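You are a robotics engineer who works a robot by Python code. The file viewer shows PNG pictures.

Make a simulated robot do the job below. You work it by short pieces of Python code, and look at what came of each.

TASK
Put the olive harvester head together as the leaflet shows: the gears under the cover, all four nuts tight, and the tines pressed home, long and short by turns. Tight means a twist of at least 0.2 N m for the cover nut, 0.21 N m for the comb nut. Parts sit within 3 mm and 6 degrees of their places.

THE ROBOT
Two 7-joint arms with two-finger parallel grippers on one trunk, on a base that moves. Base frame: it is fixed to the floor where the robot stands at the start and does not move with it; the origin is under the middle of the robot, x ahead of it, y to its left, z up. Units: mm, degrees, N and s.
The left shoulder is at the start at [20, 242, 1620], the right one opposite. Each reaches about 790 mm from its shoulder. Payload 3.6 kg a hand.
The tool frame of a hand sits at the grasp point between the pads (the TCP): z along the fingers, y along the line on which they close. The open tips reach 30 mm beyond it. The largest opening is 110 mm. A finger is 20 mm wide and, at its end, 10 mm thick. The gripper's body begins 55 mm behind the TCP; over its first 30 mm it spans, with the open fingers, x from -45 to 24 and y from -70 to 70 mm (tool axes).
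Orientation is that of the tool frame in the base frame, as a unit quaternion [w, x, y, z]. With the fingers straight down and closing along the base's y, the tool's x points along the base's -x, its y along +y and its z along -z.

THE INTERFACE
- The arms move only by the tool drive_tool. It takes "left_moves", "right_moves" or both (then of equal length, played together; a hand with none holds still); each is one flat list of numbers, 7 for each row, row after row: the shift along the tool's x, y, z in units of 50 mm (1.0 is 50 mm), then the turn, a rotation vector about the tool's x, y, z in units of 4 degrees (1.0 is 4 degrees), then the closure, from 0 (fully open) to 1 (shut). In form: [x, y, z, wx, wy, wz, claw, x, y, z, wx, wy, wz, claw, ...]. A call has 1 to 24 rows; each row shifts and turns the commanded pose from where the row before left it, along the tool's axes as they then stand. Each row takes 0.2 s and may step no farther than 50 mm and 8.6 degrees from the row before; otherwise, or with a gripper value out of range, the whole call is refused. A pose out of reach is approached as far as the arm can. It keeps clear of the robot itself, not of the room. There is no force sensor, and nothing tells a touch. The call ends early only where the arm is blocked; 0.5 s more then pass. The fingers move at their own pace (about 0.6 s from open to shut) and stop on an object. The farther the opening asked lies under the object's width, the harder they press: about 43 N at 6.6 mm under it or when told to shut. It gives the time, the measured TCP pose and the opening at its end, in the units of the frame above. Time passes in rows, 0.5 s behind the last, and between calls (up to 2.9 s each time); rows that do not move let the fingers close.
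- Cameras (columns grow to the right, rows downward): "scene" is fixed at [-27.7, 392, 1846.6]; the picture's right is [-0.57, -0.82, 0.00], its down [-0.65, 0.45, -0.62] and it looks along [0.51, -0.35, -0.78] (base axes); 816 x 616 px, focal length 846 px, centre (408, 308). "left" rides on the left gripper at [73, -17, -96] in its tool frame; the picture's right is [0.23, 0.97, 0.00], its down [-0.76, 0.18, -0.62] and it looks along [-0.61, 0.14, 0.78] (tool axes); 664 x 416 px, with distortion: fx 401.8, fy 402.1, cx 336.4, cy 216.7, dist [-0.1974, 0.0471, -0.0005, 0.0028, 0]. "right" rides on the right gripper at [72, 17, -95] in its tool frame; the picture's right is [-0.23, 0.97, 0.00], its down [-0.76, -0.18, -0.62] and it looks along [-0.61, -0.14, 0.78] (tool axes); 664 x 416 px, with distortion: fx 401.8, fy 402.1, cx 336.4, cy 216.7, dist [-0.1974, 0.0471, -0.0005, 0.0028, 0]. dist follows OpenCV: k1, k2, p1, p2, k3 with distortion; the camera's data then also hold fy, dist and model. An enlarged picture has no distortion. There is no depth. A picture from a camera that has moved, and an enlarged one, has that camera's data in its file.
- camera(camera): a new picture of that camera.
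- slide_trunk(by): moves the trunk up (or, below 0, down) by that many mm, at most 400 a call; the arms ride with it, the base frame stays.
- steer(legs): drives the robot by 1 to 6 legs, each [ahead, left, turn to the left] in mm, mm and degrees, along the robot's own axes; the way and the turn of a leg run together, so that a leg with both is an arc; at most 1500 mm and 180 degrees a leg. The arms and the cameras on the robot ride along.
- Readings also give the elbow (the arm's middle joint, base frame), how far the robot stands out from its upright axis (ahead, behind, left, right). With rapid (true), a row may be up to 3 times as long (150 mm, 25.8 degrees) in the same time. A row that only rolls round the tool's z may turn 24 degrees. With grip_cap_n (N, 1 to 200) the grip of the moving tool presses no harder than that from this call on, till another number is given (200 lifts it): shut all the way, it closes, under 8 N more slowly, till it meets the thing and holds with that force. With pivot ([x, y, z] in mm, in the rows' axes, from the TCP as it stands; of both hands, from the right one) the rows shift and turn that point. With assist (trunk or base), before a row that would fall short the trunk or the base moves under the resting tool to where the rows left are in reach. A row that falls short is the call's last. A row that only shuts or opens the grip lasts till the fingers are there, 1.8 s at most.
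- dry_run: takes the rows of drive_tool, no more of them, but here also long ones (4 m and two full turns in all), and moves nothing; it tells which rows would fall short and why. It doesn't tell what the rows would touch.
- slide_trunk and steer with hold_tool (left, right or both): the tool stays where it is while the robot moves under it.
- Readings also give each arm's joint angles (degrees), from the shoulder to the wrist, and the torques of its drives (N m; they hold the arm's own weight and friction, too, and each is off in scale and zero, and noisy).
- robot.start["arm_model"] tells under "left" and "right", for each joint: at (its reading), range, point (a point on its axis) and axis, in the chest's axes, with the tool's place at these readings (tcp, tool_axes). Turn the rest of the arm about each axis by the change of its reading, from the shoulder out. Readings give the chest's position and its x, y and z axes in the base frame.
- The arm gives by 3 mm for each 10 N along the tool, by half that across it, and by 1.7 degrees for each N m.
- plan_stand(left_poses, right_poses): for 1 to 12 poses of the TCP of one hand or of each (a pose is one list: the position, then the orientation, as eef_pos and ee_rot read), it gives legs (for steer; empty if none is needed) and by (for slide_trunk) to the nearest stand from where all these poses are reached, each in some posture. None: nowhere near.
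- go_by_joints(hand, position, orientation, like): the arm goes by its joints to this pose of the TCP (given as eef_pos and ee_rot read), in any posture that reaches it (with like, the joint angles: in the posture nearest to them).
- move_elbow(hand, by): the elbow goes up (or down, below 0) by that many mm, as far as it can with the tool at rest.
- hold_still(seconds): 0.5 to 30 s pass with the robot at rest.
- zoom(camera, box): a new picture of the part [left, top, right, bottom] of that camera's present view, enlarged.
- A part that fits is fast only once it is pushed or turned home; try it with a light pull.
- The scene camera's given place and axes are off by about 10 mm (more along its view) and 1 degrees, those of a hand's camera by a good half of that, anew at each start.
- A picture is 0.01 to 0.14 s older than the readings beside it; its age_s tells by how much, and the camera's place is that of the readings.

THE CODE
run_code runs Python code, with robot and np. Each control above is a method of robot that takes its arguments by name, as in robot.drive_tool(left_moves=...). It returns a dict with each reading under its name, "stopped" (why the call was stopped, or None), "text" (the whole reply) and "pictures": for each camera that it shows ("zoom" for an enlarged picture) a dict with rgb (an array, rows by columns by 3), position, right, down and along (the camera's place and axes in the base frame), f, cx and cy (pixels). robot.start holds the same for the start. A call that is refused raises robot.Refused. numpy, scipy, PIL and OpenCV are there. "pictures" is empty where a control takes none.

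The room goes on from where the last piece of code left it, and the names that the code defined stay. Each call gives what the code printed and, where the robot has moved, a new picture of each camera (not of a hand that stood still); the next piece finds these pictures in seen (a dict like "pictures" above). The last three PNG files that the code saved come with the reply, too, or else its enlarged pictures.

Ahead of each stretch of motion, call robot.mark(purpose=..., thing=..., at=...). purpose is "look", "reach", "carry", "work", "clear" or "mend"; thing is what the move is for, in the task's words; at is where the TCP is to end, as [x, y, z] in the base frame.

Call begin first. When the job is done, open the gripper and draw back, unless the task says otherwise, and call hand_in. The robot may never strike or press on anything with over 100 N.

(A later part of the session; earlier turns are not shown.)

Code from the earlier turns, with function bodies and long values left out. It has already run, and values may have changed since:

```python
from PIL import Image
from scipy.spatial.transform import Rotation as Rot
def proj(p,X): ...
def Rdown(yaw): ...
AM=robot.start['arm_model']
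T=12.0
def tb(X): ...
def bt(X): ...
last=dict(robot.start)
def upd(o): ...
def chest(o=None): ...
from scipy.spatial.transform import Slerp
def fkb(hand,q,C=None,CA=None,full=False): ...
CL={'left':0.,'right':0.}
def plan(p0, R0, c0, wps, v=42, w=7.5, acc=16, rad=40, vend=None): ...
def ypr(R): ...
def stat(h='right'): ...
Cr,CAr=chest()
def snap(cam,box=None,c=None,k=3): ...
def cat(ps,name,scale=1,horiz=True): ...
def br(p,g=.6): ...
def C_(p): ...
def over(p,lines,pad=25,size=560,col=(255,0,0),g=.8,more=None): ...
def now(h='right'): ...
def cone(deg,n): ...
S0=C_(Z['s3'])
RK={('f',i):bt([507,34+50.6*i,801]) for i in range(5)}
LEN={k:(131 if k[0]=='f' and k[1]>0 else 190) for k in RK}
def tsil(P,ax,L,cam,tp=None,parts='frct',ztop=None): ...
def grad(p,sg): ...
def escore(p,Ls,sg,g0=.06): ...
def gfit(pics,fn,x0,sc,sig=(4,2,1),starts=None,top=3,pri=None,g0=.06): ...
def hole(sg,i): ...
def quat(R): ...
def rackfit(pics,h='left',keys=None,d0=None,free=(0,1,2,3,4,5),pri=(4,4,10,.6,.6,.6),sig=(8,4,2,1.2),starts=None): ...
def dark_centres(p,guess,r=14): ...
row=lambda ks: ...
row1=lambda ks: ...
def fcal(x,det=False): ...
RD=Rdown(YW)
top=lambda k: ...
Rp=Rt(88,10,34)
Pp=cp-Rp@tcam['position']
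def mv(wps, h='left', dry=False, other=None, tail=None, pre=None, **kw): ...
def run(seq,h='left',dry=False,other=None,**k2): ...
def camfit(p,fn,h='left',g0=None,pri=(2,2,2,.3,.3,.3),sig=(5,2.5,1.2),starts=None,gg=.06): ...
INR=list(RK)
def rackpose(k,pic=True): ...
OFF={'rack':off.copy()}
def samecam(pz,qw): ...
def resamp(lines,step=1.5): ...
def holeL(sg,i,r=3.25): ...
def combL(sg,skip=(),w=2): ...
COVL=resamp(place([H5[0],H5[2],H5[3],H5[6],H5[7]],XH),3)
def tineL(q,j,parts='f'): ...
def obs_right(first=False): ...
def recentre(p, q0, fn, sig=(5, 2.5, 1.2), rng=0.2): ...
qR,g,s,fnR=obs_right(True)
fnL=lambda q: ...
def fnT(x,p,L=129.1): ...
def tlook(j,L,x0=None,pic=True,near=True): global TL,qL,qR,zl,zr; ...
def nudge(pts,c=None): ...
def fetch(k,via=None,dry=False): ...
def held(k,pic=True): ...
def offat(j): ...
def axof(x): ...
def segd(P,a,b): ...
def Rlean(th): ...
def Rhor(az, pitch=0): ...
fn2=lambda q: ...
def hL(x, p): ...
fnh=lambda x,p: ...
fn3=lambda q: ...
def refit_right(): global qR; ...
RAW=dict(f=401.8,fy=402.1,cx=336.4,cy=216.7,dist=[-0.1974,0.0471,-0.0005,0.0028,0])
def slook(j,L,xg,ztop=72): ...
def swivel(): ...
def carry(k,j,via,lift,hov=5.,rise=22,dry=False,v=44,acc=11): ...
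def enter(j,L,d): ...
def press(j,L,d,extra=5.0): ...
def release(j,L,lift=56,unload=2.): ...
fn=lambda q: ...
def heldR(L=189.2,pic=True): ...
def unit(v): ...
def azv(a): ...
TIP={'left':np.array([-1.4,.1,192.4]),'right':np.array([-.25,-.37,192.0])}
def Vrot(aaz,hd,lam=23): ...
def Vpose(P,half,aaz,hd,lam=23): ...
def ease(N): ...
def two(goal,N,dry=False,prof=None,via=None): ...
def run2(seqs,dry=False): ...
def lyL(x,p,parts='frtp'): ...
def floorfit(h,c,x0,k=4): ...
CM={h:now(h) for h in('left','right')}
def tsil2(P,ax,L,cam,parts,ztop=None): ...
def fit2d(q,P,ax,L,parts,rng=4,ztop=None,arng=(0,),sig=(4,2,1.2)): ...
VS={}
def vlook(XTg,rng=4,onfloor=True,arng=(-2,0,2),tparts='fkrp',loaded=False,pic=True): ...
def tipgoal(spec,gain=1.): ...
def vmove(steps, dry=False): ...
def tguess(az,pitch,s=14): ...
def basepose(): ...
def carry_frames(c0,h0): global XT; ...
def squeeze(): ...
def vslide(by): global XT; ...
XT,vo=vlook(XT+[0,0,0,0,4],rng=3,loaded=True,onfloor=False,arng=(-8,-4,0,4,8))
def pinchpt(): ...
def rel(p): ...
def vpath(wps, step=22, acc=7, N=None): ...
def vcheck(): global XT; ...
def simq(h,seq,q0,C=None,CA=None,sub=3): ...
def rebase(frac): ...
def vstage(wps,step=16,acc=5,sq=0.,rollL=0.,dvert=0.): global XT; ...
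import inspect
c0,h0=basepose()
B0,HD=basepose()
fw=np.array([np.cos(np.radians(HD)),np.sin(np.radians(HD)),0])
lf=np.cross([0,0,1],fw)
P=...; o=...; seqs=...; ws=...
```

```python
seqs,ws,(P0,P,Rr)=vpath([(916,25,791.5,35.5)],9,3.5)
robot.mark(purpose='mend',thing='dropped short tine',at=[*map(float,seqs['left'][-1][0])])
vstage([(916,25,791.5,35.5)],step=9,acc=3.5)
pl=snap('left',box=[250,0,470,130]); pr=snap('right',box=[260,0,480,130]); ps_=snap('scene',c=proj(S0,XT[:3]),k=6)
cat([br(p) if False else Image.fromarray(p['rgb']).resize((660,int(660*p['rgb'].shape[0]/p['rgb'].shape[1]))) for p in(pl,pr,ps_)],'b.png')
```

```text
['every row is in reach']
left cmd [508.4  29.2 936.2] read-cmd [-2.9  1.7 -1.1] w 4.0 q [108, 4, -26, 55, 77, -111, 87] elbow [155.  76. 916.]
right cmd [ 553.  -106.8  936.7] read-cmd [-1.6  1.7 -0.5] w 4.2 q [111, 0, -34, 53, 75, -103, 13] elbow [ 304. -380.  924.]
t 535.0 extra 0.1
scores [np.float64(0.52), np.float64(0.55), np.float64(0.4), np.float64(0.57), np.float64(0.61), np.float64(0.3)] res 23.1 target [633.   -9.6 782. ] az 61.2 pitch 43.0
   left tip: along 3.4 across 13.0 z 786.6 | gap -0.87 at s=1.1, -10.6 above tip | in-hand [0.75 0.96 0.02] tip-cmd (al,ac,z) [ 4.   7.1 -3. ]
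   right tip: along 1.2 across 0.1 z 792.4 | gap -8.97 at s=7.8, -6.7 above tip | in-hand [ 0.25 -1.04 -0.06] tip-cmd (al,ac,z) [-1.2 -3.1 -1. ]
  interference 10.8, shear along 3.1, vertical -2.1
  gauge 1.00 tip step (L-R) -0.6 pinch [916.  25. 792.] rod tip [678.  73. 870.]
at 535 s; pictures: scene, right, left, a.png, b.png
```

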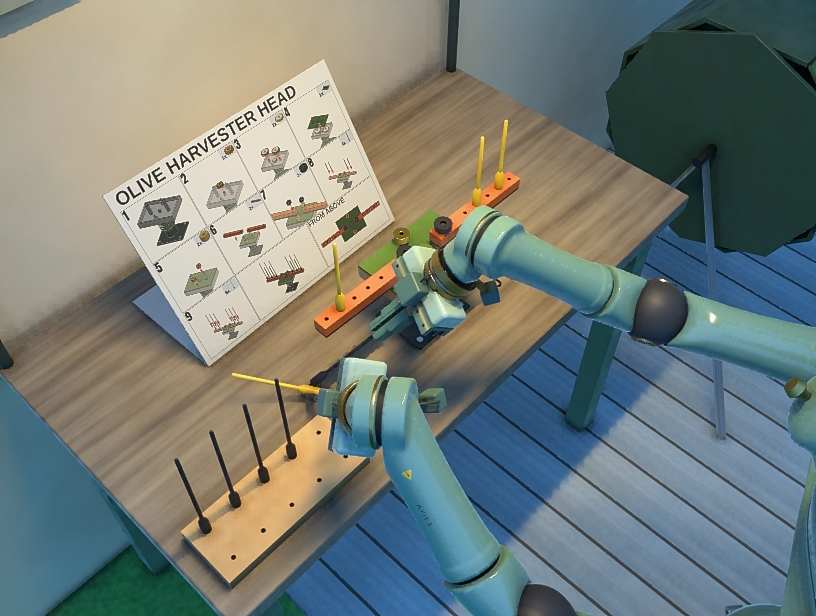

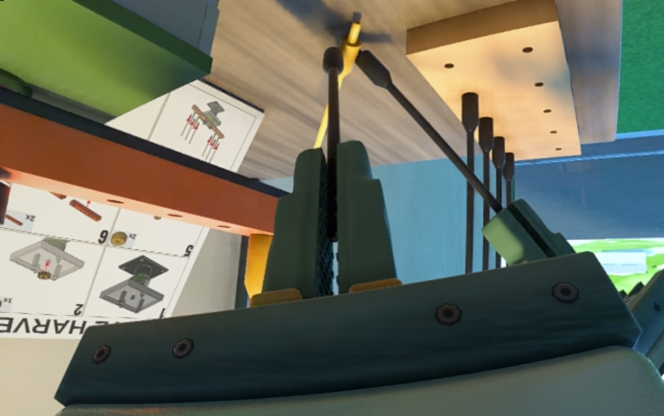

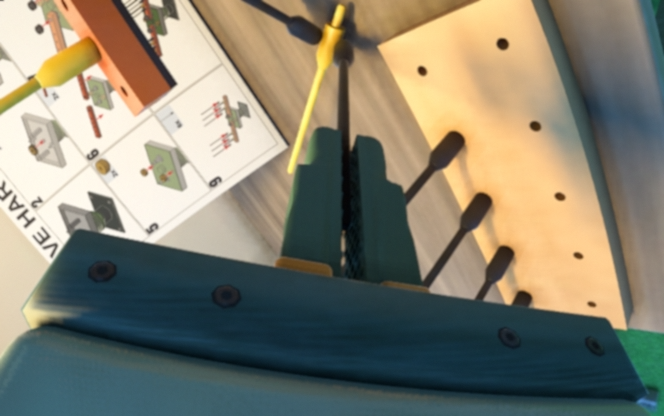

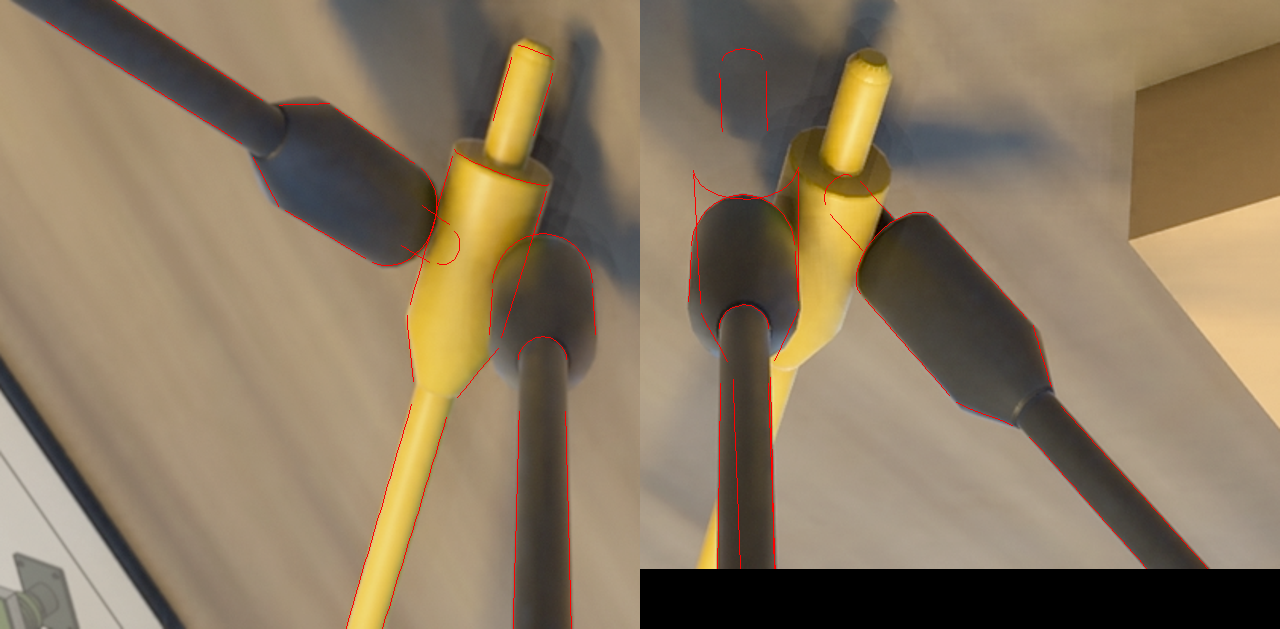

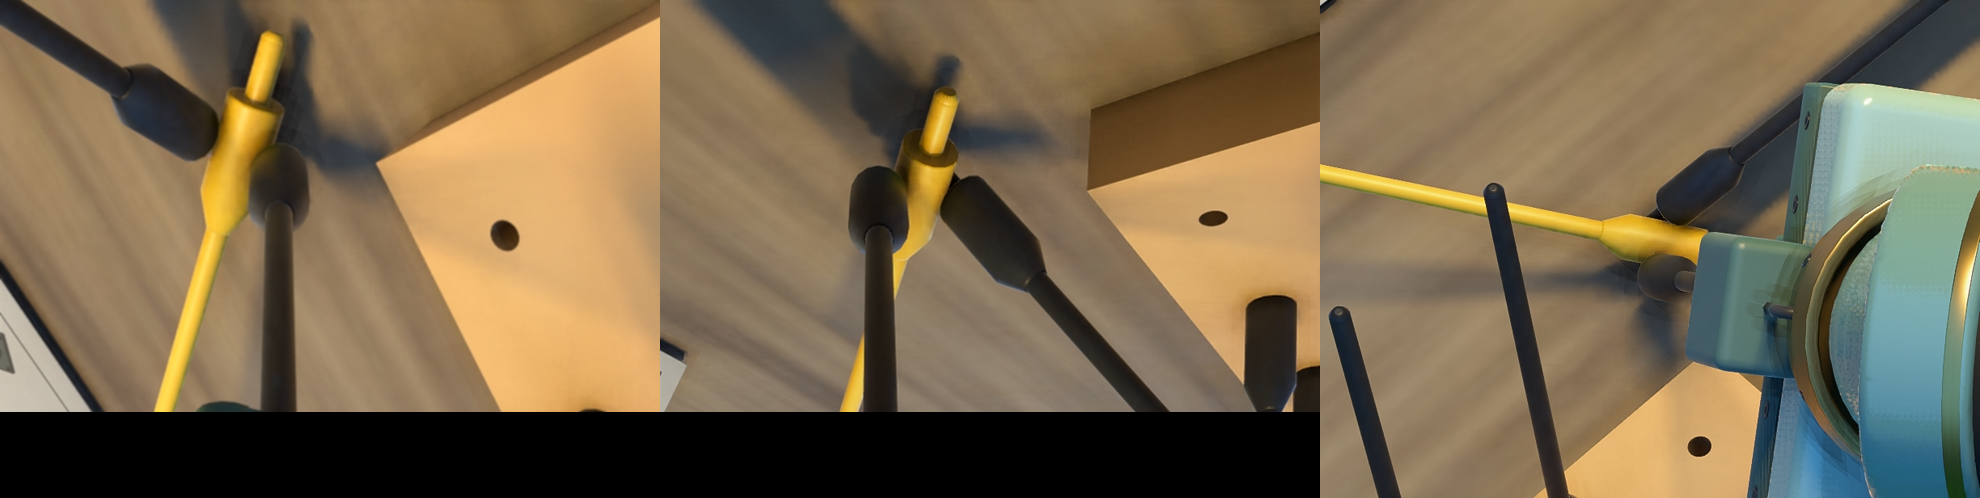

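```python
for az,pt in((50,10),(47,5)):
    XT=np.r_[bt([618.,-18,793]),az+12,pt]
    XT,vo=vlook(XT,rng=4,loaded=True,onfloor=False,arng=(-4,0,4)); print(tb(XT[:3]+129*axof(XT)).round())
```

```text
scores [np.float64(0.52), np.float64(0.55), np.float64(0.43), np.float64(0.57), np.float64(0.61), np.float64(0.41)] res 2.0 target [613.4 -14.5 793.3] az 42.9 pitch 20.8
   left tip: along 16.8 across 3.8 z 786.4 | gap 0.12 at s=13.0, 8.5 above tip | in-hand [0.39 0.92 0.13] tip-cmd (al,ac,z) [ 1.6  8.  -3.2]
   right tip: along 18.5 across -9.3 z 792.3 | gap 0.19 at s=14.4, 7.1 above tip | in-hand [ 0.67 -0.89 -0.12] tip-cmd (al,ac,z) [-0.4 -3.4 -1.2]
[702.  68. 839.]
scores [np.float64(0.53), np.float64(0.56), np.float64(0.45), np.float64(0.58), np.float64(0.61), np.float64(0.41)] res 0.8 target [613.3 -14.7 793.2] az 43.0 pitch 20.9
   left tip: along 17.0 across 3.8 z 786.4 | gap 0.16 at s=13.2, 8.4 above tip | in-hand [0.47 0.93 0.1 ] tip-cmd (al,ac,z) [ 1.6  8.  -3.2]
   right tip: along 18.7 across -9.3 z 792.3 | gap 0.14 at s=14.7, 7.2 above tip | in-hand [ 0.6  -0.92 -0.1 ] tip-cmd (al,ac,z) [-0.4 -3.4 -1.1]
[701.  68. 839.]
at 535 s; pictures: a.png
```

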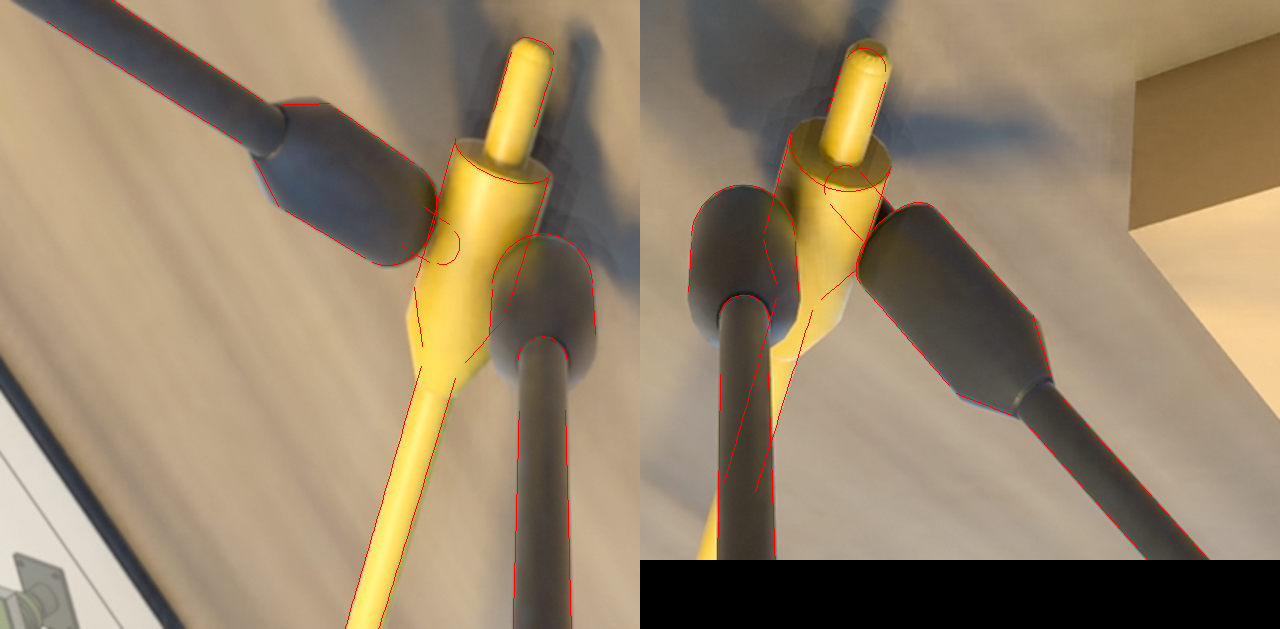

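```python
nn=VS['n'].copy(); print(tb(nn))
ops=[.8,2,3,4,4.8,5.6,6.4,7.2,8.2,9.5,11]
steps=[(nn*o_+[0,0,-min(4.,1.5*(i+1))],-nn*o_*.9+[0,0,-min(4.,1.5*(i+1))]) for i,o_ in enumerate(ops)]
robot.mark(purpose='mend',thing='dropped short tine',at=[*map(float,CM['left'][0]+steps[-1][0])])
if vmove(steps,dry=True): vmove(steps)
pl=snap('left',box=[250,0,470,130]); pr=snap('right',box=[260,0,480,130]); ps_=snap('scene',c=proj(S0,XT[:3]+[30,40,0]),k=5)
cat([Image.fromarray(p['rgb']).resize((660,int(660*p['rgb'].shape[0]/p['rgb'].shape[1]))) for p in(pl,pr,ps_)],'b.png')
```

```text
[-0.68  0.73  0.  ]
['every row is in reach']
left cmd [500.9  37.2 932.2] read-cmd [-2.1 -0.1  1.1] w 4.0 q [106, 6, -25, 59, 79, -113, 88] elbow [151.  81. 901.]
right cmd [ 559.7 -114.1  932.7] read-cmd [-2.2  2.9  0.4] w 4.2 q [110, 1, -33, 52, 76, -103, 11] elbow [ 305. -382.  922.]
t 538.3 extra 0.8
at 538 s; pictures: scene, right, left, b.png
```

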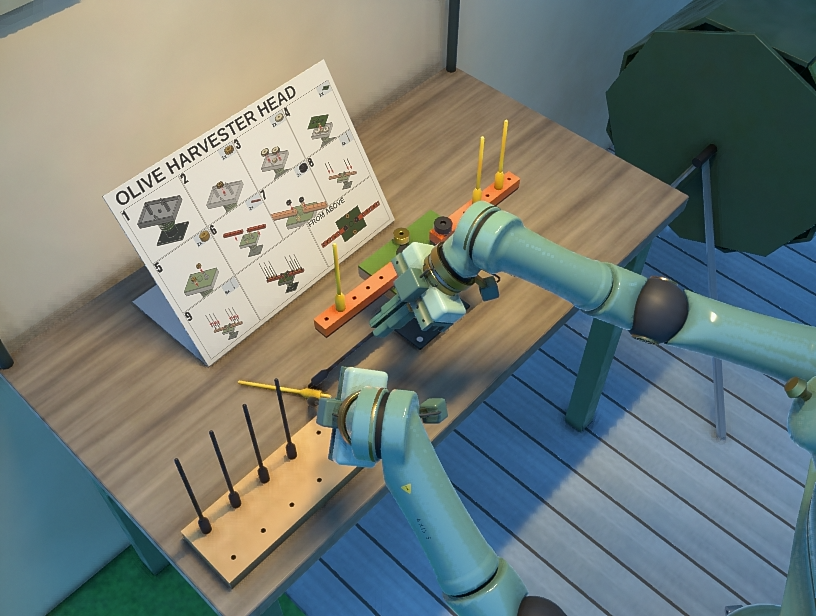

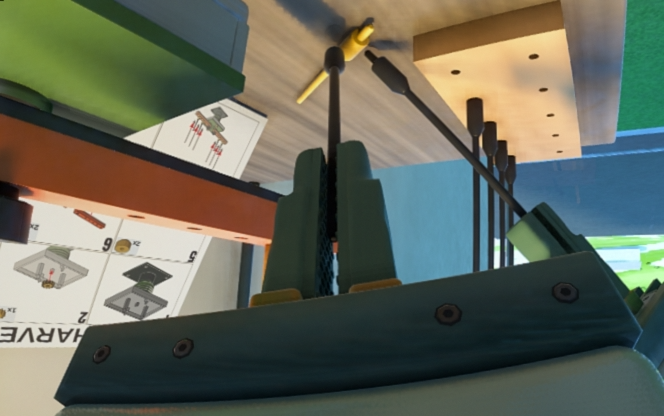

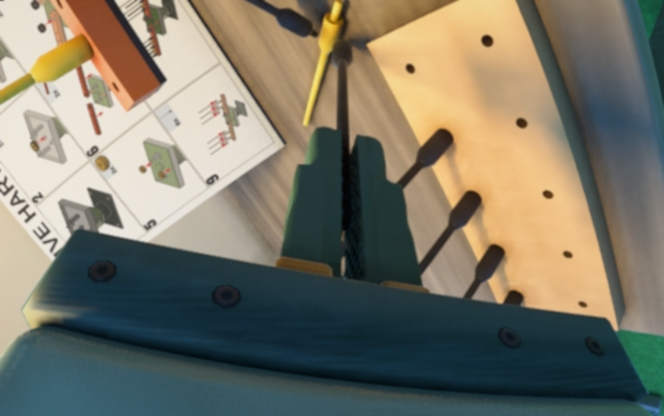

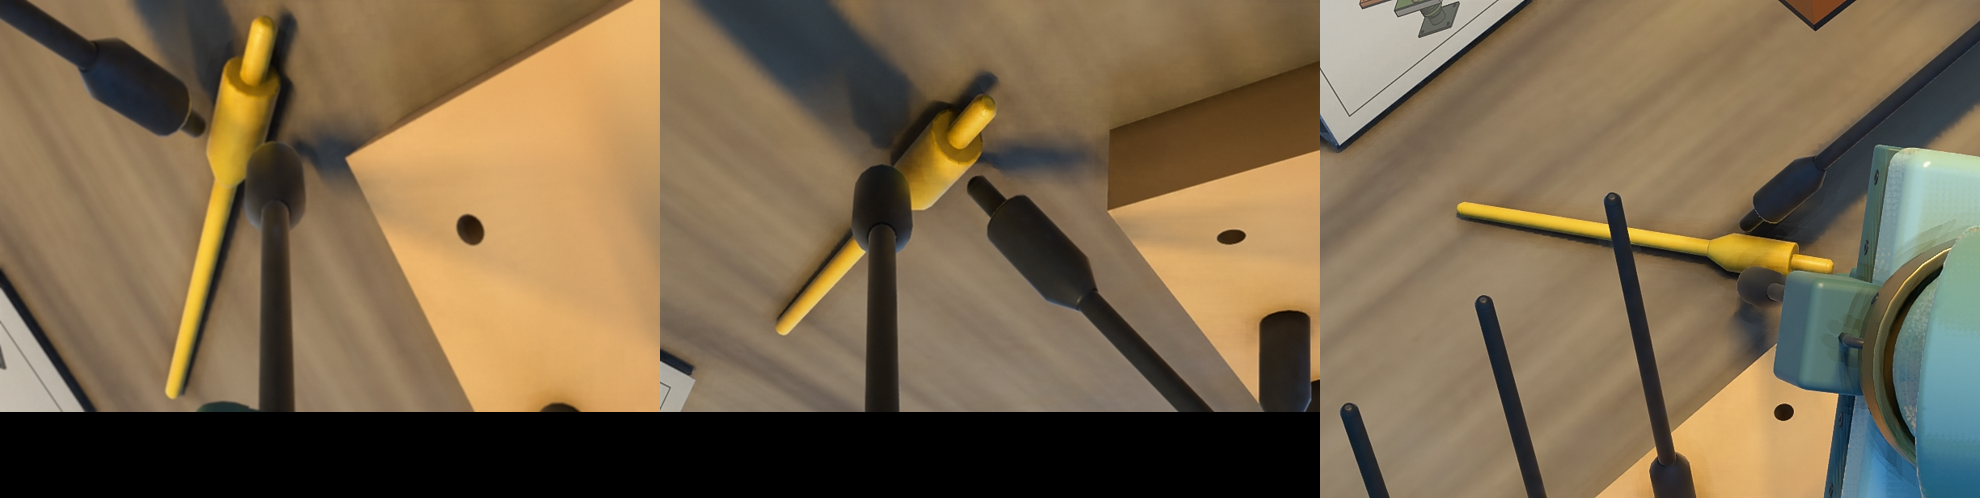

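```python
print(last['chest position'],last['chest axes'],last['trunk travel left (down, up)'],last['stands out'],last['robot x, y, heading'])
print('qR',tb(qR['position']),tb(qR['along']),OFF,INR,LEN)
```

```text
[-24.2, -278.2, 939.4] [[0.7748, 0.45, -0.4441], [-0.5023, 0.8647, -0.0001], [0.384, 0.2231, 0.896]] [-53.0, 710.0] [845.0, 298.0, 328.0, 306.0] [-163.0, -356.7, 30.2]
qR [ 435.24 -686.67 1086.79] [ 0.38  0.88 -0.28] {'rack': array([ 1.83, -0.43,  0.5 ]), (-1, 4): array([ 2.06, -0.07,  1.1 ]), (-1, 2): array([1.51, 0.78, 1.69])} [('b', 1), ('b', 2), ('b', 3), ('b', 4)] {('f', 0): 189.2, ('f', 1): 129.1, ('f', 2): 129.1, ('f', 3): 129.1, ('f', 4): 129.1, ('b', 0): 189.2, ('b', 1): 189.2, ('b', 2): 189.2, ('b', 3): 189.2, ('b', 4): 189.2}
at 538 s; pictures: none, as the robot has not moved
```

```python
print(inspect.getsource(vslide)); print(Cr,CAr,T)
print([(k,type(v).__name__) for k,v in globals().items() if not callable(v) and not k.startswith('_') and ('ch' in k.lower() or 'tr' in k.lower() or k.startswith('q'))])
print(AM['left']['range'],AM['right']['range'])
zs=C_(snap('scene',c=proj(S0,bt([660,28,783.])),k=6)); zl=C_(snap('left',box=[250,0,410,135])); zr=C_(snap('right',box=[275,0,435,135]))
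f=lambda y,p:lyL(np.r_[y[:2],779.3+7.6,y[2],-2.2],p)
x0=np.r_[bt([612.,-18,0])[:2],43+12]; ims=[]
for q in(zs,zl,zr):
    y,s=gfit([q],f,x0,[1,1,.5],sig=(5,2.5,1.2),starts=[x0+[a,b,c_] for a in range(-8,9,2) for b in range(-8,9,2) for c_ in(-3,0,3)],top=5); print(q['cam'],tb(np.r_[y[:2],0]),y[2]-12,round(s,2)); ims.append(over(q,f(y,q),size=500,pad=30))
    if q is zs: XS=np.r_[y[:2],786.9,y[2],-2.2]
cat(ims,'a.png')
```

```text
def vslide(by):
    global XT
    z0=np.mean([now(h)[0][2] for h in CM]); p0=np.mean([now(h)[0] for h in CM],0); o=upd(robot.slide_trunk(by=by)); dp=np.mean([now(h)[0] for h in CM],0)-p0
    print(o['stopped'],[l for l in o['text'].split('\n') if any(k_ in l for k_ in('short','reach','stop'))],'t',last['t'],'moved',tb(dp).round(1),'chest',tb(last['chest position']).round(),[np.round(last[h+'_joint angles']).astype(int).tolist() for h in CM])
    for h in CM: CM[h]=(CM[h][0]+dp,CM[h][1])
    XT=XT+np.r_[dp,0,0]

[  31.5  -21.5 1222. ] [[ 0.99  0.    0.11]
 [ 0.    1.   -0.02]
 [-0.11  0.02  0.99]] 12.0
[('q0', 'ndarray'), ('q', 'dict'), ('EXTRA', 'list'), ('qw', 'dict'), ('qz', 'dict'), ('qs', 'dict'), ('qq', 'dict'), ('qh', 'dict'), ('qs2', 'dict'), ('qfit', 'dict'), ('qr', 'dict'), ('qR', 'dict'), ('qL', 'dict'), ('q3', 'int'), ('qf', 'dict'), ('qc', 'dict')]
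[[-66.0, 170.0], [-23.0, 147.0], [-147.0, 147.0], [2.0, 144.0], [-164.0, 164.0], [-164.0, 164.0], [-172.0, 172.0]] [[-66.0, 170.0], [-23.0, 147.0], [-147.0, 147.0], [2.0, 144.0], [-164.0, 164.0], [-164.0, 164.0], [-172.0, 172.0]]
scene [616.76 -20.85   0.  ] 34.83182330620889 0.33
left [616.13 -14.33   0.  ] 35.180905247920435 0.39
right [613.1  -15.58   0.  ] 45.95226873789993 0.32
at 538 s; pictures: a.png
```

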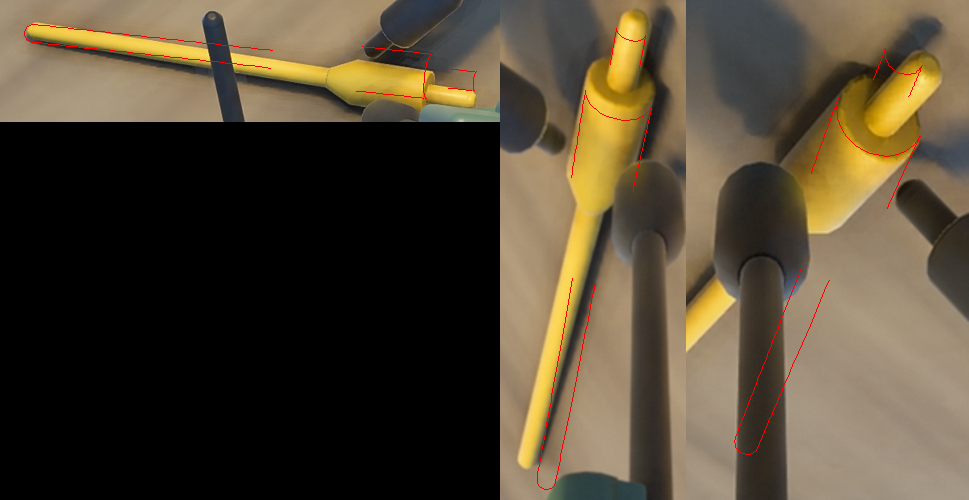

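```python
x0=np.r_[bt([613.,-14,0])[:2],32+12]; ims=[]
for q in(zs,zl,zr):
    y,s=gfit([q],f,x0,[1,1,.5],sig=(5,2.5,1.2),starts=[x0+[a,b,c_] for a in range(-8,9,2) for b in range(-8,9,2) for c_ in(-4,-2,0,2,4)],top=5); print(q['cam'],tb(np.r_[y[:2],0]),y[2]-12,round(s,2)); ims.append(over(q,f(y,q),size=500,pad=30))
    if q is zs: XS=np.r_[y[:2],786.9,y[2],-2.2]
cat(ims,'a.png'); print('tip',tb(XS[:3]+129.1*axof(XS)))
```

```text
scene [612.74 -16.38   0.  ] 31.630307073773572 0.53
left [613.2  -16.47   0.  ] 31.56766166563628 0.56
right [614.09 -14.49   0.  ] 31.445787939334622 0.56
tip [722.58  51.28 781.94]
at 538 s; pictures: a.png
```

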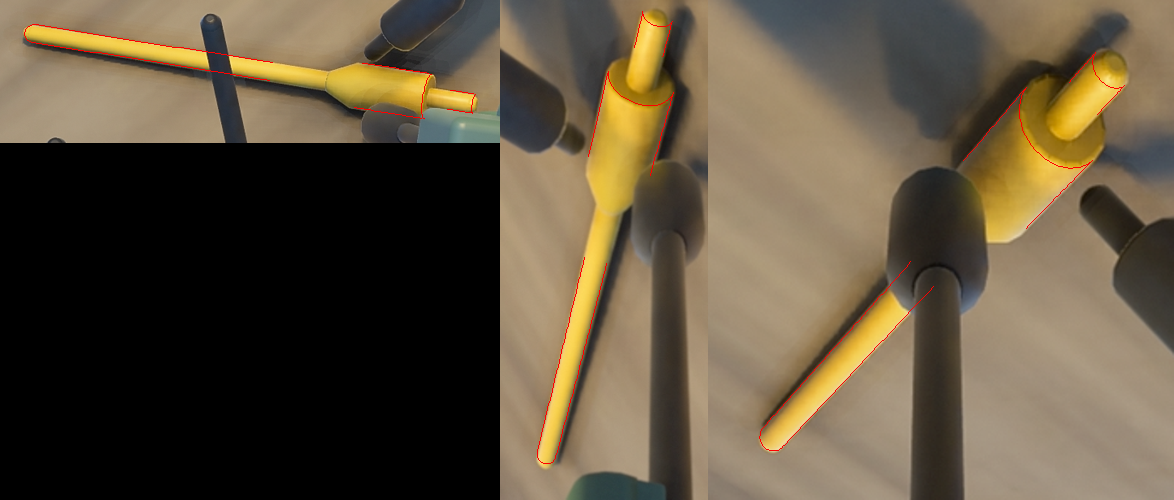

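```python
def chestm(b,hd,z):
    a=np.interp(z,[939,1222,1400,1620],[160,31.5,20,20]); bow=np.interp(z,[939,1222,1400,1620],[26.4,6.3,2,0]); Rz=Rot.from_euler('z',hd,degrees=True).as_matrix()
    return np.r_[b[:2],0]+Rz@[a,0,z],Rz@Rot.from_euler('y',bow,degrees=True).as_matrix()
def simj(h,seq,q0,sub=3):
    q=np.array(q0,float); out=[]; rg=np.array(AM[h]['range'])
    for p,R,C,CA in seq:
        for it in range(sub):
            X,Rt_,pts,axs=fkb(h,q,C,CA,True); J=np.vstack([np.cross(axs,X-pts).T/200,axs.T]); e=np.r_[(p-X)/200,Rot.from_matrix(R@Rt_.T).as_rotvec()]
            dq=np.degrees(np.linalg.pinv(J,rcond=1e-2)@e); bad=((q+dq)>rg[:,1]-2)|((q+dq)<rg[:,0]+2)
            if bad.any(): J2=J.copy(); J2[:,bad]=0; dq=np.degrees(np.linalg.pinv(J2,rcond=1e-2)@e)
            q=q+dq
        X,Rt_,pts,axs=fkb(h,q,C,CA,True); out.append(np.r_[q,tb(pts[3]),np.linalg.norm(X-p)])
    return np.array(out)
def relP(a,l,z): return B0+a*fw+l*lf+[0,0,z]
CM={h:now(h) for h in CM}
Rrel=lambda R_,hd:Rot.from_euler('z',hd,degrees=True).as_matrix()@R_
GA={'left':(relP(570,270,1010),Rrel(Rdown(-10),HD)),'right':(relP(570,-210,1010),Rrel(Rdown(70),HD))}
SA={h:plan(*CM[h],1,[(CM[h][0]-70*CM[h][1][:,2],None,1),(*GA[h],1)],v=34,acc=8,vend=9) for h in CM}; print({h:len(SA[h]) for h in SA})
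WS=np.array([267.,-378,0]); ZW=1400; C1,CA1=chest(); CW=chestm(WS,0,ZW)
pgS=XS[:3]+(129.1-45)*axof(XS); pgS[2]=809.3
HG=hole(1,2); RH=Rhor(12,0)
goals={'left':[(RK['f',0]+[0,0,177+40],RD),(RK['f',0]+[0,0,177],RD),(RK['f',0]+[0,0,290],RD),(pgS+[0,0,230],Rdown(XS[3]-180)),(pgS,Rdown(XS[3]-180)),(pgS+[0,0,200],Rdown(XS[3]-180)),(HG-RH@[-84,0,27]+[0,0,60],RH),(HG-RH@[-84,0,27],RH),(HG-RH@[-84,0,110],RH),(top(('b',1))+[0,0,80],RD),(top(('b',1)),RD),(hole(-1,3)+[0,0,220],RD)],
       'right':[(Pp,Rp),(hole(-1,5)+[0,0,220],Rdown(60))]}
QS={}
for h in CM:
    o=simj(h,[(p,R,C1,CA1) for p,R,c in SA[h]],last[h+'_joint angles']); print(h,'A',o[-1].round().astype(int).tolist())
    p,R=GA[h]; o=simj(h,[(p+[0,0,z-939],R,*chestm(B0,HD,z)) for z in np.linspace(950,ZW,15)],o[-1,:7]); print(h,'B',o[-1].round().astype(int).tolist())
    Rz=Rot.from_euler('z',-HD,degrees=True).as_matrix(); p=WS+Rz@(p+[0,0,ZW-939]-B0); R=Rz@R; print('  at stand',tb(p).round())
    for g in goals[h]:
        s=plan(p,R,1,[(*g,1)],v=25,w=5); o=simj(h,[(a,b,*CW) for a,b,c in s],o[-1,:7]); p,R=g; print('   ',tb(p).round(),o[-1].round().astype(int).tolist(),'maxstep',np.abs(np.diff(o[:,:7],axis=0)).max().round())
```

```text
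{'left': 13, 'right': 14}
left A [177, 44, -126, 98, 157, -109, 67, -76, 200, 1129, 16]
left B [118, 3, -48, 1, 157, -201, 97, -9, 7, 1552, 7]
  at stand [ 796. -280. 1471.]
    [ 507.   34. 1018.] [112, 4, -58, 1, 157, -201, 95, 553, -263, 1521, 581] maxstep 2.0
    [507.  34. 978.] [112, 4, -58, 1, 157, -201, 95, 553, -263, 1521, 609] maxstep 0.0
    [ 507.   34. 1091.] [112, 4, -58, 1, 157, -201, 95, 553, -263, 1521, 532] maxstep 0.0
    [ 684.   28. 1039.] [112, 4, -58, 1, 157, -201, 95, 553, -263, 1521, 490] maxstep 0.0
    [684.  28. 809.] [112, 4, -58, 1, 157, -201, 95, 553, -263, 1521, 685] maxstep 0.0
    [ 684.   28. 1009.] [112, 4, -58, 1, 157, -201, 95, 553, -263, 1521, 514] maxstep 0.0
    [ 589. -131. 1082.] [112, 4, -58, 1, 157, -201, 95, 553, -263, 1521, 424] maxstep 0.0
    [ 589. -131. 1022.] [112, 4, -58, 1, 157, -201, 95, 553, -263, 1521, 473] maxstep 0.0
    [ 508. -148. 1022.] [112, 4, -58, 1, 157, -201, 95, 553, -263, 1521, 513] maxstep 0.0
    [ 562.   84. 1070.] [112, 4, -58, 1, 157, -201, 95, 553, -263, 1521, 546] maxstep 0.0
    [562.  84. 990.] [112, 4, -58, 1, 157, -201, 95, 553, -263, 1521, 601] maxstep 0.0
    [ 614. -382. 1158.] [112, 4, -58, 1, 157, -201, 95, 553, -263, 1521, 356] maxstep 0.0
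right A [175, 36, -123, 96, 161, -107, 11, 207, -599, 1148, 12]
right B [-352, 142, 13, 92, 224, -131, 379, -59, -708, 1650, 313]
  at stand [ 696. -749. 1471.]
    [ 489. -567. 1050.] [-352, -154, 61, 140, 155, -374, 379, 193, -511, 1667, 224] maxstep 355.0
    [ 613. -434. 1158.] [-352, -154, 54, 130, 170, -374, 379, 196, -513, 1668, 193] maxstep 2.0
at 538 s; pictures: none, as the robot has not moved
```

```python
print({h:rel(CM[h][0]).round() for h in CM})
def ang(R0,R1,f): return Slerp([0,1],Rot.from_matrix([R0,R1]))(f).as_matrix()
GA={'left':(relP(670,160,1000),CM['left'][1]),'right':(relP(660,-130,1000),CM['right'][1])}
SA={h:plan(*CM[h],1,[(CM[h][0]-70*CM[h][1][:,2],None,1),(*GA[h],1)],v=30,acc=7,vend=9) for h in CM}; print({h:len(SA[h]) for h in SA})
Rz=Rot.from_euler('z',HD,degrees=True).as_matrix()
G2={'left':(B0+Rz@(RK['f',0]+[0,0,177+75]-WS),Rz@RD),'right':(B0+Rz@(Pp-WS),Rz@Rp)}; print({h:rel(G2[h][0]).round() for h in G2})
def show_(n,o): print('  ',n,o[-1].round().astype(int).tolist(),'maxstep',np.abs(np.diff(o[:,:7],axis=0)).max().round(),'maxerr',o[:,-1].max().round())
for h in CM:
    print(h); o=simj(h,[(p,R,C1,CA1) for p,R,c in SA[h]],last[h+'_joint angles']); show_('A',o)
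    p,R=GA[h]; o=simj(h,[(p,R,*chestm(B0,HD,z)) for z in np.linspace(950,ZW,15)],o[-1,:7]); show_('B',o)
    s=plan(p,R,1,[(*G2[h],1)],v=25,w=5); o=simj(h,[(a,b,*chestm(B0,HD,ZW)) for a,b,c in s],o[-1,:7]); show_('A2',o); p,R=G2[h]
    p=WS+Rz.T@(p-B0); R=Rz.T@R; print('  at stand',tb(p).round())
    for g in goals[h][1:]:
        s=plan(p,R,1,[(*g,1)],v=25,w=5); o=simj(h,[(a,b,*CW) for a,b,c in s],o[-1,:7]); p,R=g; show_(tb(p).round(),o)
```

```text
{'left': array([805., 107., 933.]), 'right': array([815., -52., 933.])}
{'left': 10, 'right': 11}
{'left': array([ 222.,  516., 1053.]), 'right': array([ 329.,  -75., 1050.])}
left
   A [106, 24, -28, 95, 118, -141, 128, 101, 166, 903, 0] maxstep 8.0 maxerr 0.0
   B [49, 5, -19, 38, 56, -57, 36, -41, 21, 1206, 0] maxstep 10.0 maxerr 0.0
   A2 [-44, 53, 37, 117, 96, -108, 7, -453, 142, 1261, 0] maxstep 9.0 maxerr 0.0
  at stand [ 507.   34. 1053.]
   [507.  34. 978.] [-35, 48, 25, 108, 83, -99, -2, 224, 57, 1222, 0] maxstep 4.0 maxerr 0.0
   [ 507.   34. 1091.] [-48, 56, 45, 120, 104, -113, 11, 223, 89, 1281, 0] maxstep 5.0 maxerr 0.0
   [ 684.   28. 1039.] [16, 57, -8, 79, 94, -112, -104, 395, 41, 1236, 0] maxstep 6.0 maxerr 0.0
   [684.  28. 809.] [37, 32, -17, 12, 62, -61, -154, 478, -82, 1192, 9] maxstep 17.0 maxerr 9.0
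   [ 684.   28. 1009.] [55, 40, -11, 5, 69, -95, -149, 521, -52, 1275, 65] maxstep 5.0 maxerr 65.0
   [ 589. -131. 1082.] [55, 38, -12, 5, 72, -93, -149, 523, -57, 1272, 250] maxstep 2.0 maxerr 250.0
   [ 589. -131. 1022.] [55, 38, -12, 5, 72, -93, -149, 523, -57, 1272, 224] maxstep 0.0 maxerr 245.0
   [ 508. -148. 1022.] [55, 38, -12, 5, 72, -93, -149, 523, -57, 1272, 289] maxstep 0.0 maxerr 289.0
   [ 562.   84. 1070.] [59, 56, -24, 5, 96, -123, -46, 491, 12, 1317, 98] maxstep 103.0 maxerr 286.0
   [562.  84. 990.] [57, 53, -24, 4, 92, -117, -43, 496, 3, 1307, 102] maxstep 4.0 maxerr 102.0
   [ 614. -382. 1158.] [57, 53, -24, 4, 94, -118, -43, 496, 3, 1307, 545] maxstep 0.0 maxerr 545.0
right
   A [108, 23, -33, 98, 115, -137, 54, 323, -502, 910, 0] maxstep 8.0 maxerr 0.0
   B [47, 7, -29, 45, 56, -54, -30, 113, -479, 1194, 0] maxstep 9.0 maxerr 0.0
   A2 [15, 31, -38, 122, 84, -96, -8, 7, -644, 1134, 0] maxstep 9.0 maxerr 0.0
  at stand [ 489. -567. 1050.]
   [ 613. -434. 1158.] [67, -6, -67, 78, 110, -137, 66, 461, -669, 1276, 0] maxstep 10.0 maxerr 0.0
at 538 s; pictures: none, as the robot has not moved
```

```python
ZW=1400; WS=bt([180.,-325,0]); CW=chestm(WS,0,ZW)
pgS=XS[:3]+(129.1-50)*axof(XS); pgS[2]=809.3; RP=Rdown(XS[3]-180)
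def trial(az,verbose=True):
    RH=Rhor(az,0); IN=np.array([-79,0,27.])
    goals={'left':[(RK['f',0]+[0,0,177],RD),(RK['f',0]+[0,0,290],RD),(pgS+[0,0,230],RP),(pgS,RP),(pgS+[0,0,200],RP),(HG-RH@IN+[0,0,60],RH),(HG-RH@IN,RH),(HG-RH@(IN+[0,0,80]),RH),(top(('b',1))+[0,0,80],RD),(top(('b',1)),RD),(top(('b',1))+[0,0,190],RD),(hole(-1,3)+[0,0,220],RD),(hole(-1,3)+[0,0,175],RD),(top(('b',4))+[0,0,80],RD),(top(('b',4)),RD),(hole(1,5)+[0,0,220],RD)],
       'right':[(hole(-1,5)+[0,0,220],Rdown(60)),(hole(-1,5)+[0,0,175],Rdown(60)),(Pp,Rp)]}
    G2={'left':(B0+Rz@(RK['f',0]+[0,0,177+75]-WS),Rz@RD),'right':(B0+Rz@(Pp-WS),Rz@Rp)}; print({h:rel(G2[h][0]).round() for h in G2})
    for h in CM:
        print(h); o=simj(h,[(p,R,C1,CA1) for p,R,c in SA[h]],last[h+'_joint angles'])
        p,R=GA[h]; o=simj(h,[(p,R,*chestm(B0,HD,z)) for z in np.linspace(950,ZW,15)],o[-1,:7])
        s=plan(p,R,1,[(*G2[h],1)],v=25,w=5); o=simj(h,[(a,b,*chestm(B0,HD,ZW)) for a,b,c in s],o[-1,:7]); show_('A2',o); p,R=G2[h]
        p=WS+Rz.T@(p-B0); R=Rz.T@R
        for g in goals[h]:
            s=plan(p,R,1,[(*g,1)],v=20,w=4); o=simj(h,[(a,b,*CW) for a,b,c in s],o[-1,:7]); p,R=g; show_(tb(p).round(),o)
trial(15)
```

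```text
{'left': array([ 245.,  419., 1053.]), 'right': array([ 352., -173., 1050.])}
left
   A2 [-36, 62, 19, 129, 92, -106, 29, -418, 172, 1271, 0] maxstep 10.0 maxerr 0.0
   [507.  34. 978.] [-29, 53, 6, 119, 79, -99, 20, 255, 164, 1225, 0] maxstep 4.0 maxerr 0.0
   [ 507.   34. 1091.] [-41, 65, 28, 133, 101, -110, 33, 269, 198, 1292, 0] maxstep 5.0 maxerr 0.0
   [ 680.   25. 1039.] [20, 51, -16, 92, 94, -119, -85, 406, 117, 1214, 0] maxstep 5.0 maxerr 0.0
   [680.  25. 809.] [27, 29, -22, 39, 60, -73, -127, 437, 11, 1156, 0] maxstep 8.0 maxerr 0.0
   [ 680.   25. 1009.] [18, 47, -14, 88, 87, -116, -90, 401, 103, 1196, 0] maxstep 8.0 maxerr 0.0
   [ 590. -132. 1077.] [-8, 36, -46, 118, -46, -96, -55, 279, 72, 1134, 0] maxstep 7.0 maxerr 0.0
   [ 590. -132. 1017.] [-7, 33, -48, 105, -51, -94, -46, 277, 55, 1124, 0] maxstep 5.0 maxerr 0.0
   [ 512. -153. 1017.] [-16, 30, -52, 108, -57, -101, -43, 230, 49, 1123, 0] maxstep 2.0 maxerr 0.0
   [ 562.   84. 1070.] [38, -9, 66, 116, 29, -159, -42, 452, -161, 1150, 0] maxstep 5.0 maxerr 0.0
   [562.  84. 990.] [23, -7, 61, 106, 31, -141, -42, 389, -138, 1110, 0] maxstep 5.0 maxerr 0.0
   [ 562.   84. 1180.] [61, -9, 69, 122, 2, -161, -60, 533, -177, 1247, 0] maxstep 6.0 maxerr 0.0
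   [ 614. -382. 1158.] [29, -20, -19, 98, 87, -188, 87, 399, -245, 1153, 34] maxstep 32.0 maxerr 98.0
   [ 614. -382. 1113.] [28, -20, -18, 94, 86, -188, 87, 392, -243, 1149, 17] maxstep 1.0 maxerr 31.0
   [ 562.  233. 1070.] [25, 21, 62, 91, 86, -188, -2, 417, 12, 1143, 0] maxstep 7.0 maxerr 21.0
   [562. 233. 990.] [16, 24, 57, 84, 98, -188, 8, 381, 30, 1134, 38] maxstep 2.0 maxerr 38.0
   [ 617.  -47. 1158.] [47, -20, 49, 114, 42, -188, -1, 474, -229, 1199, 32] maxstep 14.0 maxerr 33.0
right
   A2 [12, 43, -27, 118, 97, -92, -23, 7, -706, 1169, 0] maxstep 10.0 maxerr 0.0
   [ 613. -434. 1158.] [68, 11, -68, 90, 115, -133, 60, 446, -661, 1283, 0] maxstep 9.0 maxerr 0.0
   [ 613. -434. 1113.] [62, 10, -67, 87, 106, -130, 55, 433, -654, 1250, 0] maxstep 3.0 maxerr 0.0
   [ 489. -567. 1050.] [14, 46, -31, 118, 97, -88, -23, 196, -794, 1180, 0] maxstep 8.0 maxerr 0.0
at 538 s; pictures: none, as the robot has not moved
```

```python
def both(S_,dry=False):
    n=max(len(s) for s in S_.values()); S_={h:s+[s[-1]]*(n-len(s)) for h,s in S_.items()}
    if not run2(S_,dry=True) or dry: return False
    run2(S_)
    for h in S_: CL[h]=S_[h][-1][2]
    return True
robot.mark(purpose='clear',thing='dropped short tine',at=[*map(float,GA['left'][0])])
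if both(SA):
    robot.mark(purpose='mend',thing='long tine back to the rack',at=[*map(float,GA['left'][0])])
    o=upd(robot.slide_trunk(by=400,hold_tool='both')); print(o['stopped'],[l for l in o['text'].split('\n') if any(k_ in l for k_ in('short','reach','stop'))])
    for h in CM: stat(h)
    print(last['chest position'],last['chest axes'],last['stands out'],last['trunk travel left (down, up)'])
```

```text
['every row is in reach']
left cmd [ 353.7   45.3 1000. ] read-cmd [0.3 1.  0.6] w 4.0 q [107, 25, -30, 95, 118, -140, 127] elbow [ 98. 172. 908.]
right cmd [ 434.2 -233.5 1000. ] read-cmd [-0.2 -0.2 -1.5] w 4.2 q [109, 25, -35, 99, 115, -134, 53] elbow [ 324. -509.  913.]
t 541.0 extra 0.2
None []
left t 547.5 pos [ 336.5  118.1 1000.8] uvz [ 353.7    45.56 1000.8 ] yaw,tilt [ 46.63  37.98 -10.74] w 4.0 
  q [50.2, 8.5, -21.7, 51.5, 58.1, -69.2, 49.7] tau [13.33, -0.55, 2.82, 4.27, 0.44, 0.3, -0.05]
right t 547.5 pos [ 473.1 -137.6  998.2] uvz [ 434.15 -232.96  998.2 ] yaw,tilt [78.11 24.06 31.35] w 4.2 
  q [48.9, 10.4, -31.4, 57.4, 58.0, -65.1, -18.1] tau [18.51, -0.89, 2.91, 6.32, 0.07, 0.46, -0.02]
[-148.1, -348.6, 1336.5] [[0.8637, 0.5017, -0.0476], [-0.5023, 0.8647, 0.0], [0.0411, 0.0239, 0.9989]] [697.0, 298.0, 342.0, 355.0] [-453.0, 310.0]
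at 548 s; pictures: scene, right, left
```

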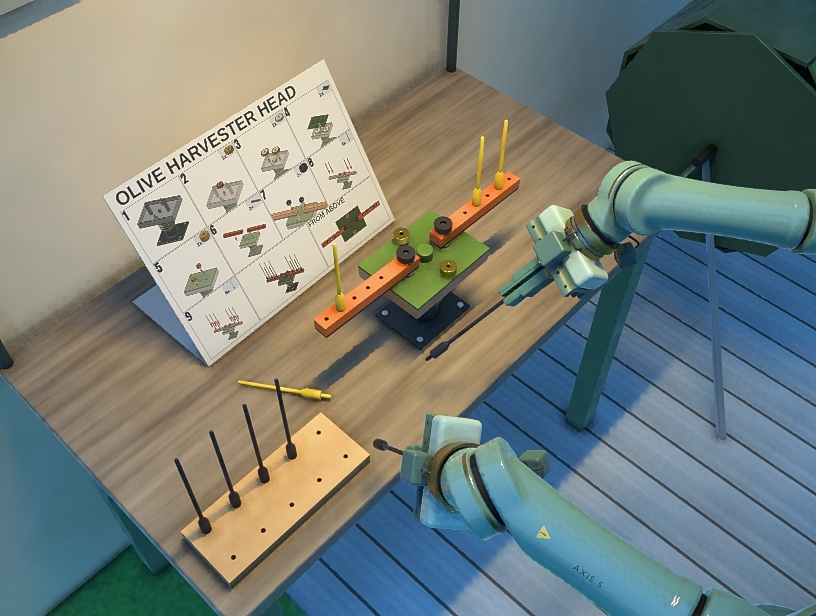

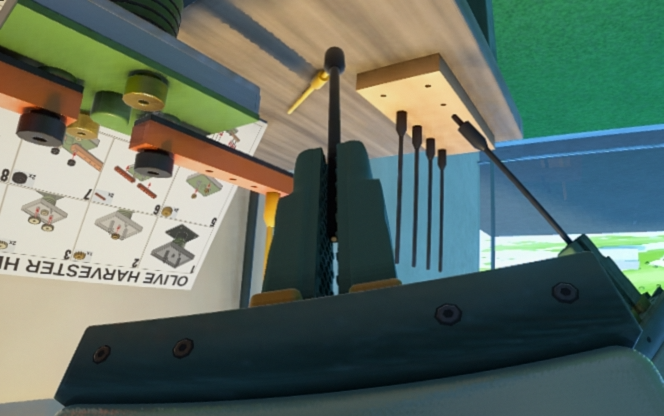

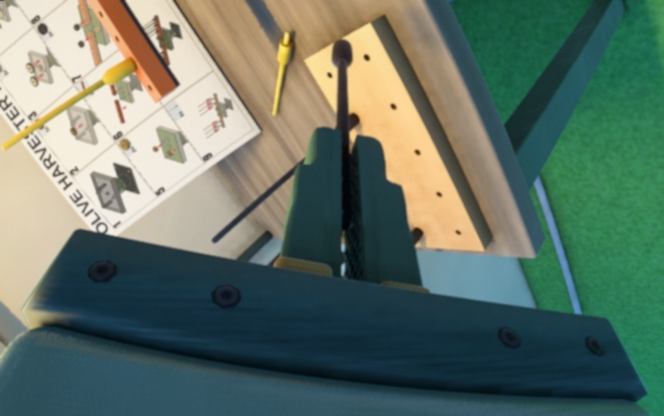

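```python
import linecache
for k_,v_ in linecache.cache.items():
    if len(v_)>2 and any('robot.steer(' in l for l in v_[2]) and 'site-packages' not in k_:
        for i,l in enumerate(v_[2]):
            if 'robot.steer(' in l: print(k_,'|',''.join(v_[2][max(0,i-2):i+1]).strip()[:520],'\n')
camT=np.array([72,17,-95.])
def obs_pose(cpos,daz,dp):
    R_=Rot.from_euler('z',daz,degrees=True).as_matrix()@Rp@Rot.from_euler('y',-dp,degrees=True).as_matrix(); return cpos-R_@camT,R_
def camat(p,R,h='right'):
    r_,d_,a_=([-.23,.97,0],[-.76,-.18,-.62],[-.61,-.14,.78]) if h=='right' else ([.23,.97,0],[-.76,.18,-.62],[-.61,.14,.78])
    return dict(RAW,position=p+R@([72,17,-95.] if h=='right' else [73,-17,-96.]),right=R@r_,down=R@d_,along=R@a_)
for daz,dp in((-24,0),(-24,5),(-27,6),(18,0)):
    p,R=obs_pose(bt([440,-670,1085.]),daz,dp); q=camat(p,R)
    print(daz,dp,tb(p).round(),ypr(R),'tip',tb(p+R@TIP['right']).round(),[proj(q,x).round().tolist() for x in(hole(1,2),hole(1,2)+[0,0,60],hole(1,5),hole(-1,1),hole(-1,5),bt([553,-160,927.]))])
```

```text
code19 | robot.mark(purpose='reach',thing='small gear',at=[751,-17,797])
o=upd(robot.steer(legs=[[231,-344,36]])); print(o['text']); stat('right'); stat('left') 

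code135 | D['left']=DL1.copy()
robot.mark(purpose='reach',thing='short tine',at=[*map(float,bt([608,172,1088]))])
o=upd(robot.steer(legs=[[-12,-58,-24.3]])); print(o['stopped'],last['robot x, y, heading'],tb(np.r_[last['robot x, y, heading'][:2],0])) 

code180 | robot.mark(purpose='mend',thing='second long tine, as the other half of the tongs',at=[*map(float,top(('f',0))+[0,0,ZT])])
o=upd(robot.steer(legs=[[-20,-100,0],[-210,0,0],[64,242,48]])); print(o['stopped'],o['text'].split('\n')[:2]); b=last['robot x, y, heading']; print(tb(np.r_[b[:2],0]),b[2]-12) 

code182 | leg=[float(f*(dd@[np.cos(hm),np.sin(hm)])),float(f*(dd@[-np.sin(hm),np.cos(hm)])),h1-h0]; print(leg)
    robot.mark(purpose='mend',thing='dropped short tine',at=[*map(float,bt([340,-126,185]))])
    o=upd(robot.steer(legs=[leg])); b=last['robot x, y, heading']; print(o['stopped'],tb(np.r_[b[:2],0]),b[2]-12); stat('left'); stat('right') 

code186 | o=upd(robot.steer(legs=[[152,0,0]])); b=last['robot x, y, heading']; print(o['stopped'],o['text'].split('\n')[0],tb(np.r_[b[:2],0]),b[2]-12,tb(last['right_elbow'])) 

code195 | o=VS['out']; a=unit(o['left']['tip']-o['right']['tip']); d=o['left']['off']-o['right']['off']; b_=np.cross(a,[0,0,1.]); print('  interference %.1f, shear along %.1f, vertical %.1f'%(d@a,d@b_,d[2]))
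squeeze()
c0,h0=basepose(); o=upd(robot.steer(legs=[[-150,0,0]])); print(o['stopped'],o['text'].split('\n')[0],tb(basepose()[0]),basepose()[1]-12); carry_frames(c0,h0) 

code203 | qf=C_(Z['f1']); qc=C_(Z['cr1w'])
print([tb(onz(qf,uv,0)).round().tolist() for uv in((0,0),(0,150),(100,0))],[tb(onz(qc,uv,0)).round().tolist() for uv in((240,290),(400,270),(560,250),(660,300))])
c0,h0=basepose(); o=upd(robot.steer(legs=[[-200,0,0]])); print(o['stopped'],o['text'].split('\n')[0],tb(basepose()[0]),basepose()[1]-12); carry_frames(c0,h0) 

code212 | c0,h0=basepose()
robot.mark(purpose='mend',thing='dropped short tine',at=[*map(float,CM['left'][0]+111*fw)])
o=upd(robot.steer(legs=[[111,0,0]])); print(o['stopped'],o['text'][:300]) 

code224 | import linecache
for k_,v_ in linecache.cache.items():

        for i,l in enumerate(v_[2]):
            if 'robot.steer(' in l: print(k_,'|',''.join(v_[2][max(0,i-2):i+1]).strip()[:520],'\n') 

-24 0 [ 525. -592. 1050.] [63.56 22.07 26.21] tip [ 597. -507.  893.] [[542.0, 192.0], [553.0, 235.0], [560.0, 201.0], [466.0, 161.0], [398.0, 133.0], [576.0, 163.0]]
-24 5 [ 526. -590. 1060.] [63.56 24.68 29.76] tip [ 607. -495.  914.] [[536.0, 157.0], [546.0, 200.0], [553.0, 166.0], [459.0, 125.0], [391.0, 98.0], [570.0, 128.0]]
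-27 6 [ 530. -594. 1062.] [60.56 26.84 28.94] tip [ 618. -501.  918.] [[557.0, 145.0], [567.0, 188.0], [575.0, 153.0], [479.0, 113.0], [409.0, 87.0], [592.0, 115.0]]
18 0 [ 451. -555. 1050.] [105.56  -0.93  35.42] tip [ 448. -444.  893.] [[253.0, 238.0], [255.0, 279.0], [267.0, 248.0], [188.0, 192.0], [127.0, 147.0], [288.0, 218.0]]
at 548 s; pictures: none, as the robot has not moved
```

```python
WS=bt([180.,-375,0]); ZW=1336.5; CW=chestm(WS,0,ZW); B0,HD=basepose(); Rz=Rot.from_euler('z',HD,degrees=True).as_matrix()
Po,Ro=obs_pose(bt([430,-685,1085.]),-23,1)
GS={'left':(RK['f',0]+[0,0,177+14.5+50],RD),'right':(Po,Ro)}
G2={h:(B0+Rz@(GS[h][0]-WS),Rz@GS[h][1]) for h in GS}
hm=np.radians(HD/2); dd=(WS-B0)[:2]; f_=np.radians(-HD)/2/np.sin(np.radians(-HD)/2); leg=[float(f_*(dd@[np.cos(hm),np.sin(hm)])),float(f_*(dd@[-np.sin(hm),np.cos(hm)])),-HD]; print(leg)
b=B0.copy(); hd=HD
for i in range(40):
    hd2=np.radians(hd+leg[2]/80); b=b+np.array([np.cos(hd2)*leg[0]-np.sin(hd2)*leg[1],np.sin(hd2)*leg[0]+np.cos(hd2)*leg[1],0])/40; hd+=leg[2]/40
    if i%5==4 and i>20:
        Rr=Rot.from_euler('z',hd,degrees=True).as_matrix(); print(tb(b).round()[:2],[tb(b+Rr@(GS[h][0]+GS[h][1]@TIP[h]-WS)).round().tolist() for h in GS])
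CM={h:now(h) for h in CM}
S2={h:plan(*CM[h],1,[(*G2[h],1)],v=36 if h=='left' else 24,w=6,acc=8,vend=8) for h in CM}; print({h:len(S2[h]) for h in S2})
for h in CM: show_(h,simj(h,[(a,b,*chest()) for a,b,c in S2[h]],last[h+'_joint angles']))
both(S2,dry=True)
```

```text
[414.573617920446, -82.85548835427613, -30.1]
[  29. -327.] [[271.0, 137.0, 850.0], [455.0, -387.0, 897.0]]
[  80. -340.] [[352.0, 107.0, 850.0], [502.0, -427.0, 897.0]]
[ 131. -356.] [[431.0, 73.0, 850.0], [546.0, -471.0, 897.0]]
[ 180. -375.] [[508.0, 33.0, 850.0], [586.0, -517.0, 897.0]]
{'left': 20, 'right': 15}
   left [-39, 57, 38, 128, 108, -122, 26, -440, 156, 1202, 0] maxstep 11.0 maxerr 0.0
   right [17, 42, -26, 129, 86, -94, 11, 20, -696, 1107, 0] maxstep 7.0 maxerr 0.0
['every row is in reach']
at 548 s; pictures: scene
```

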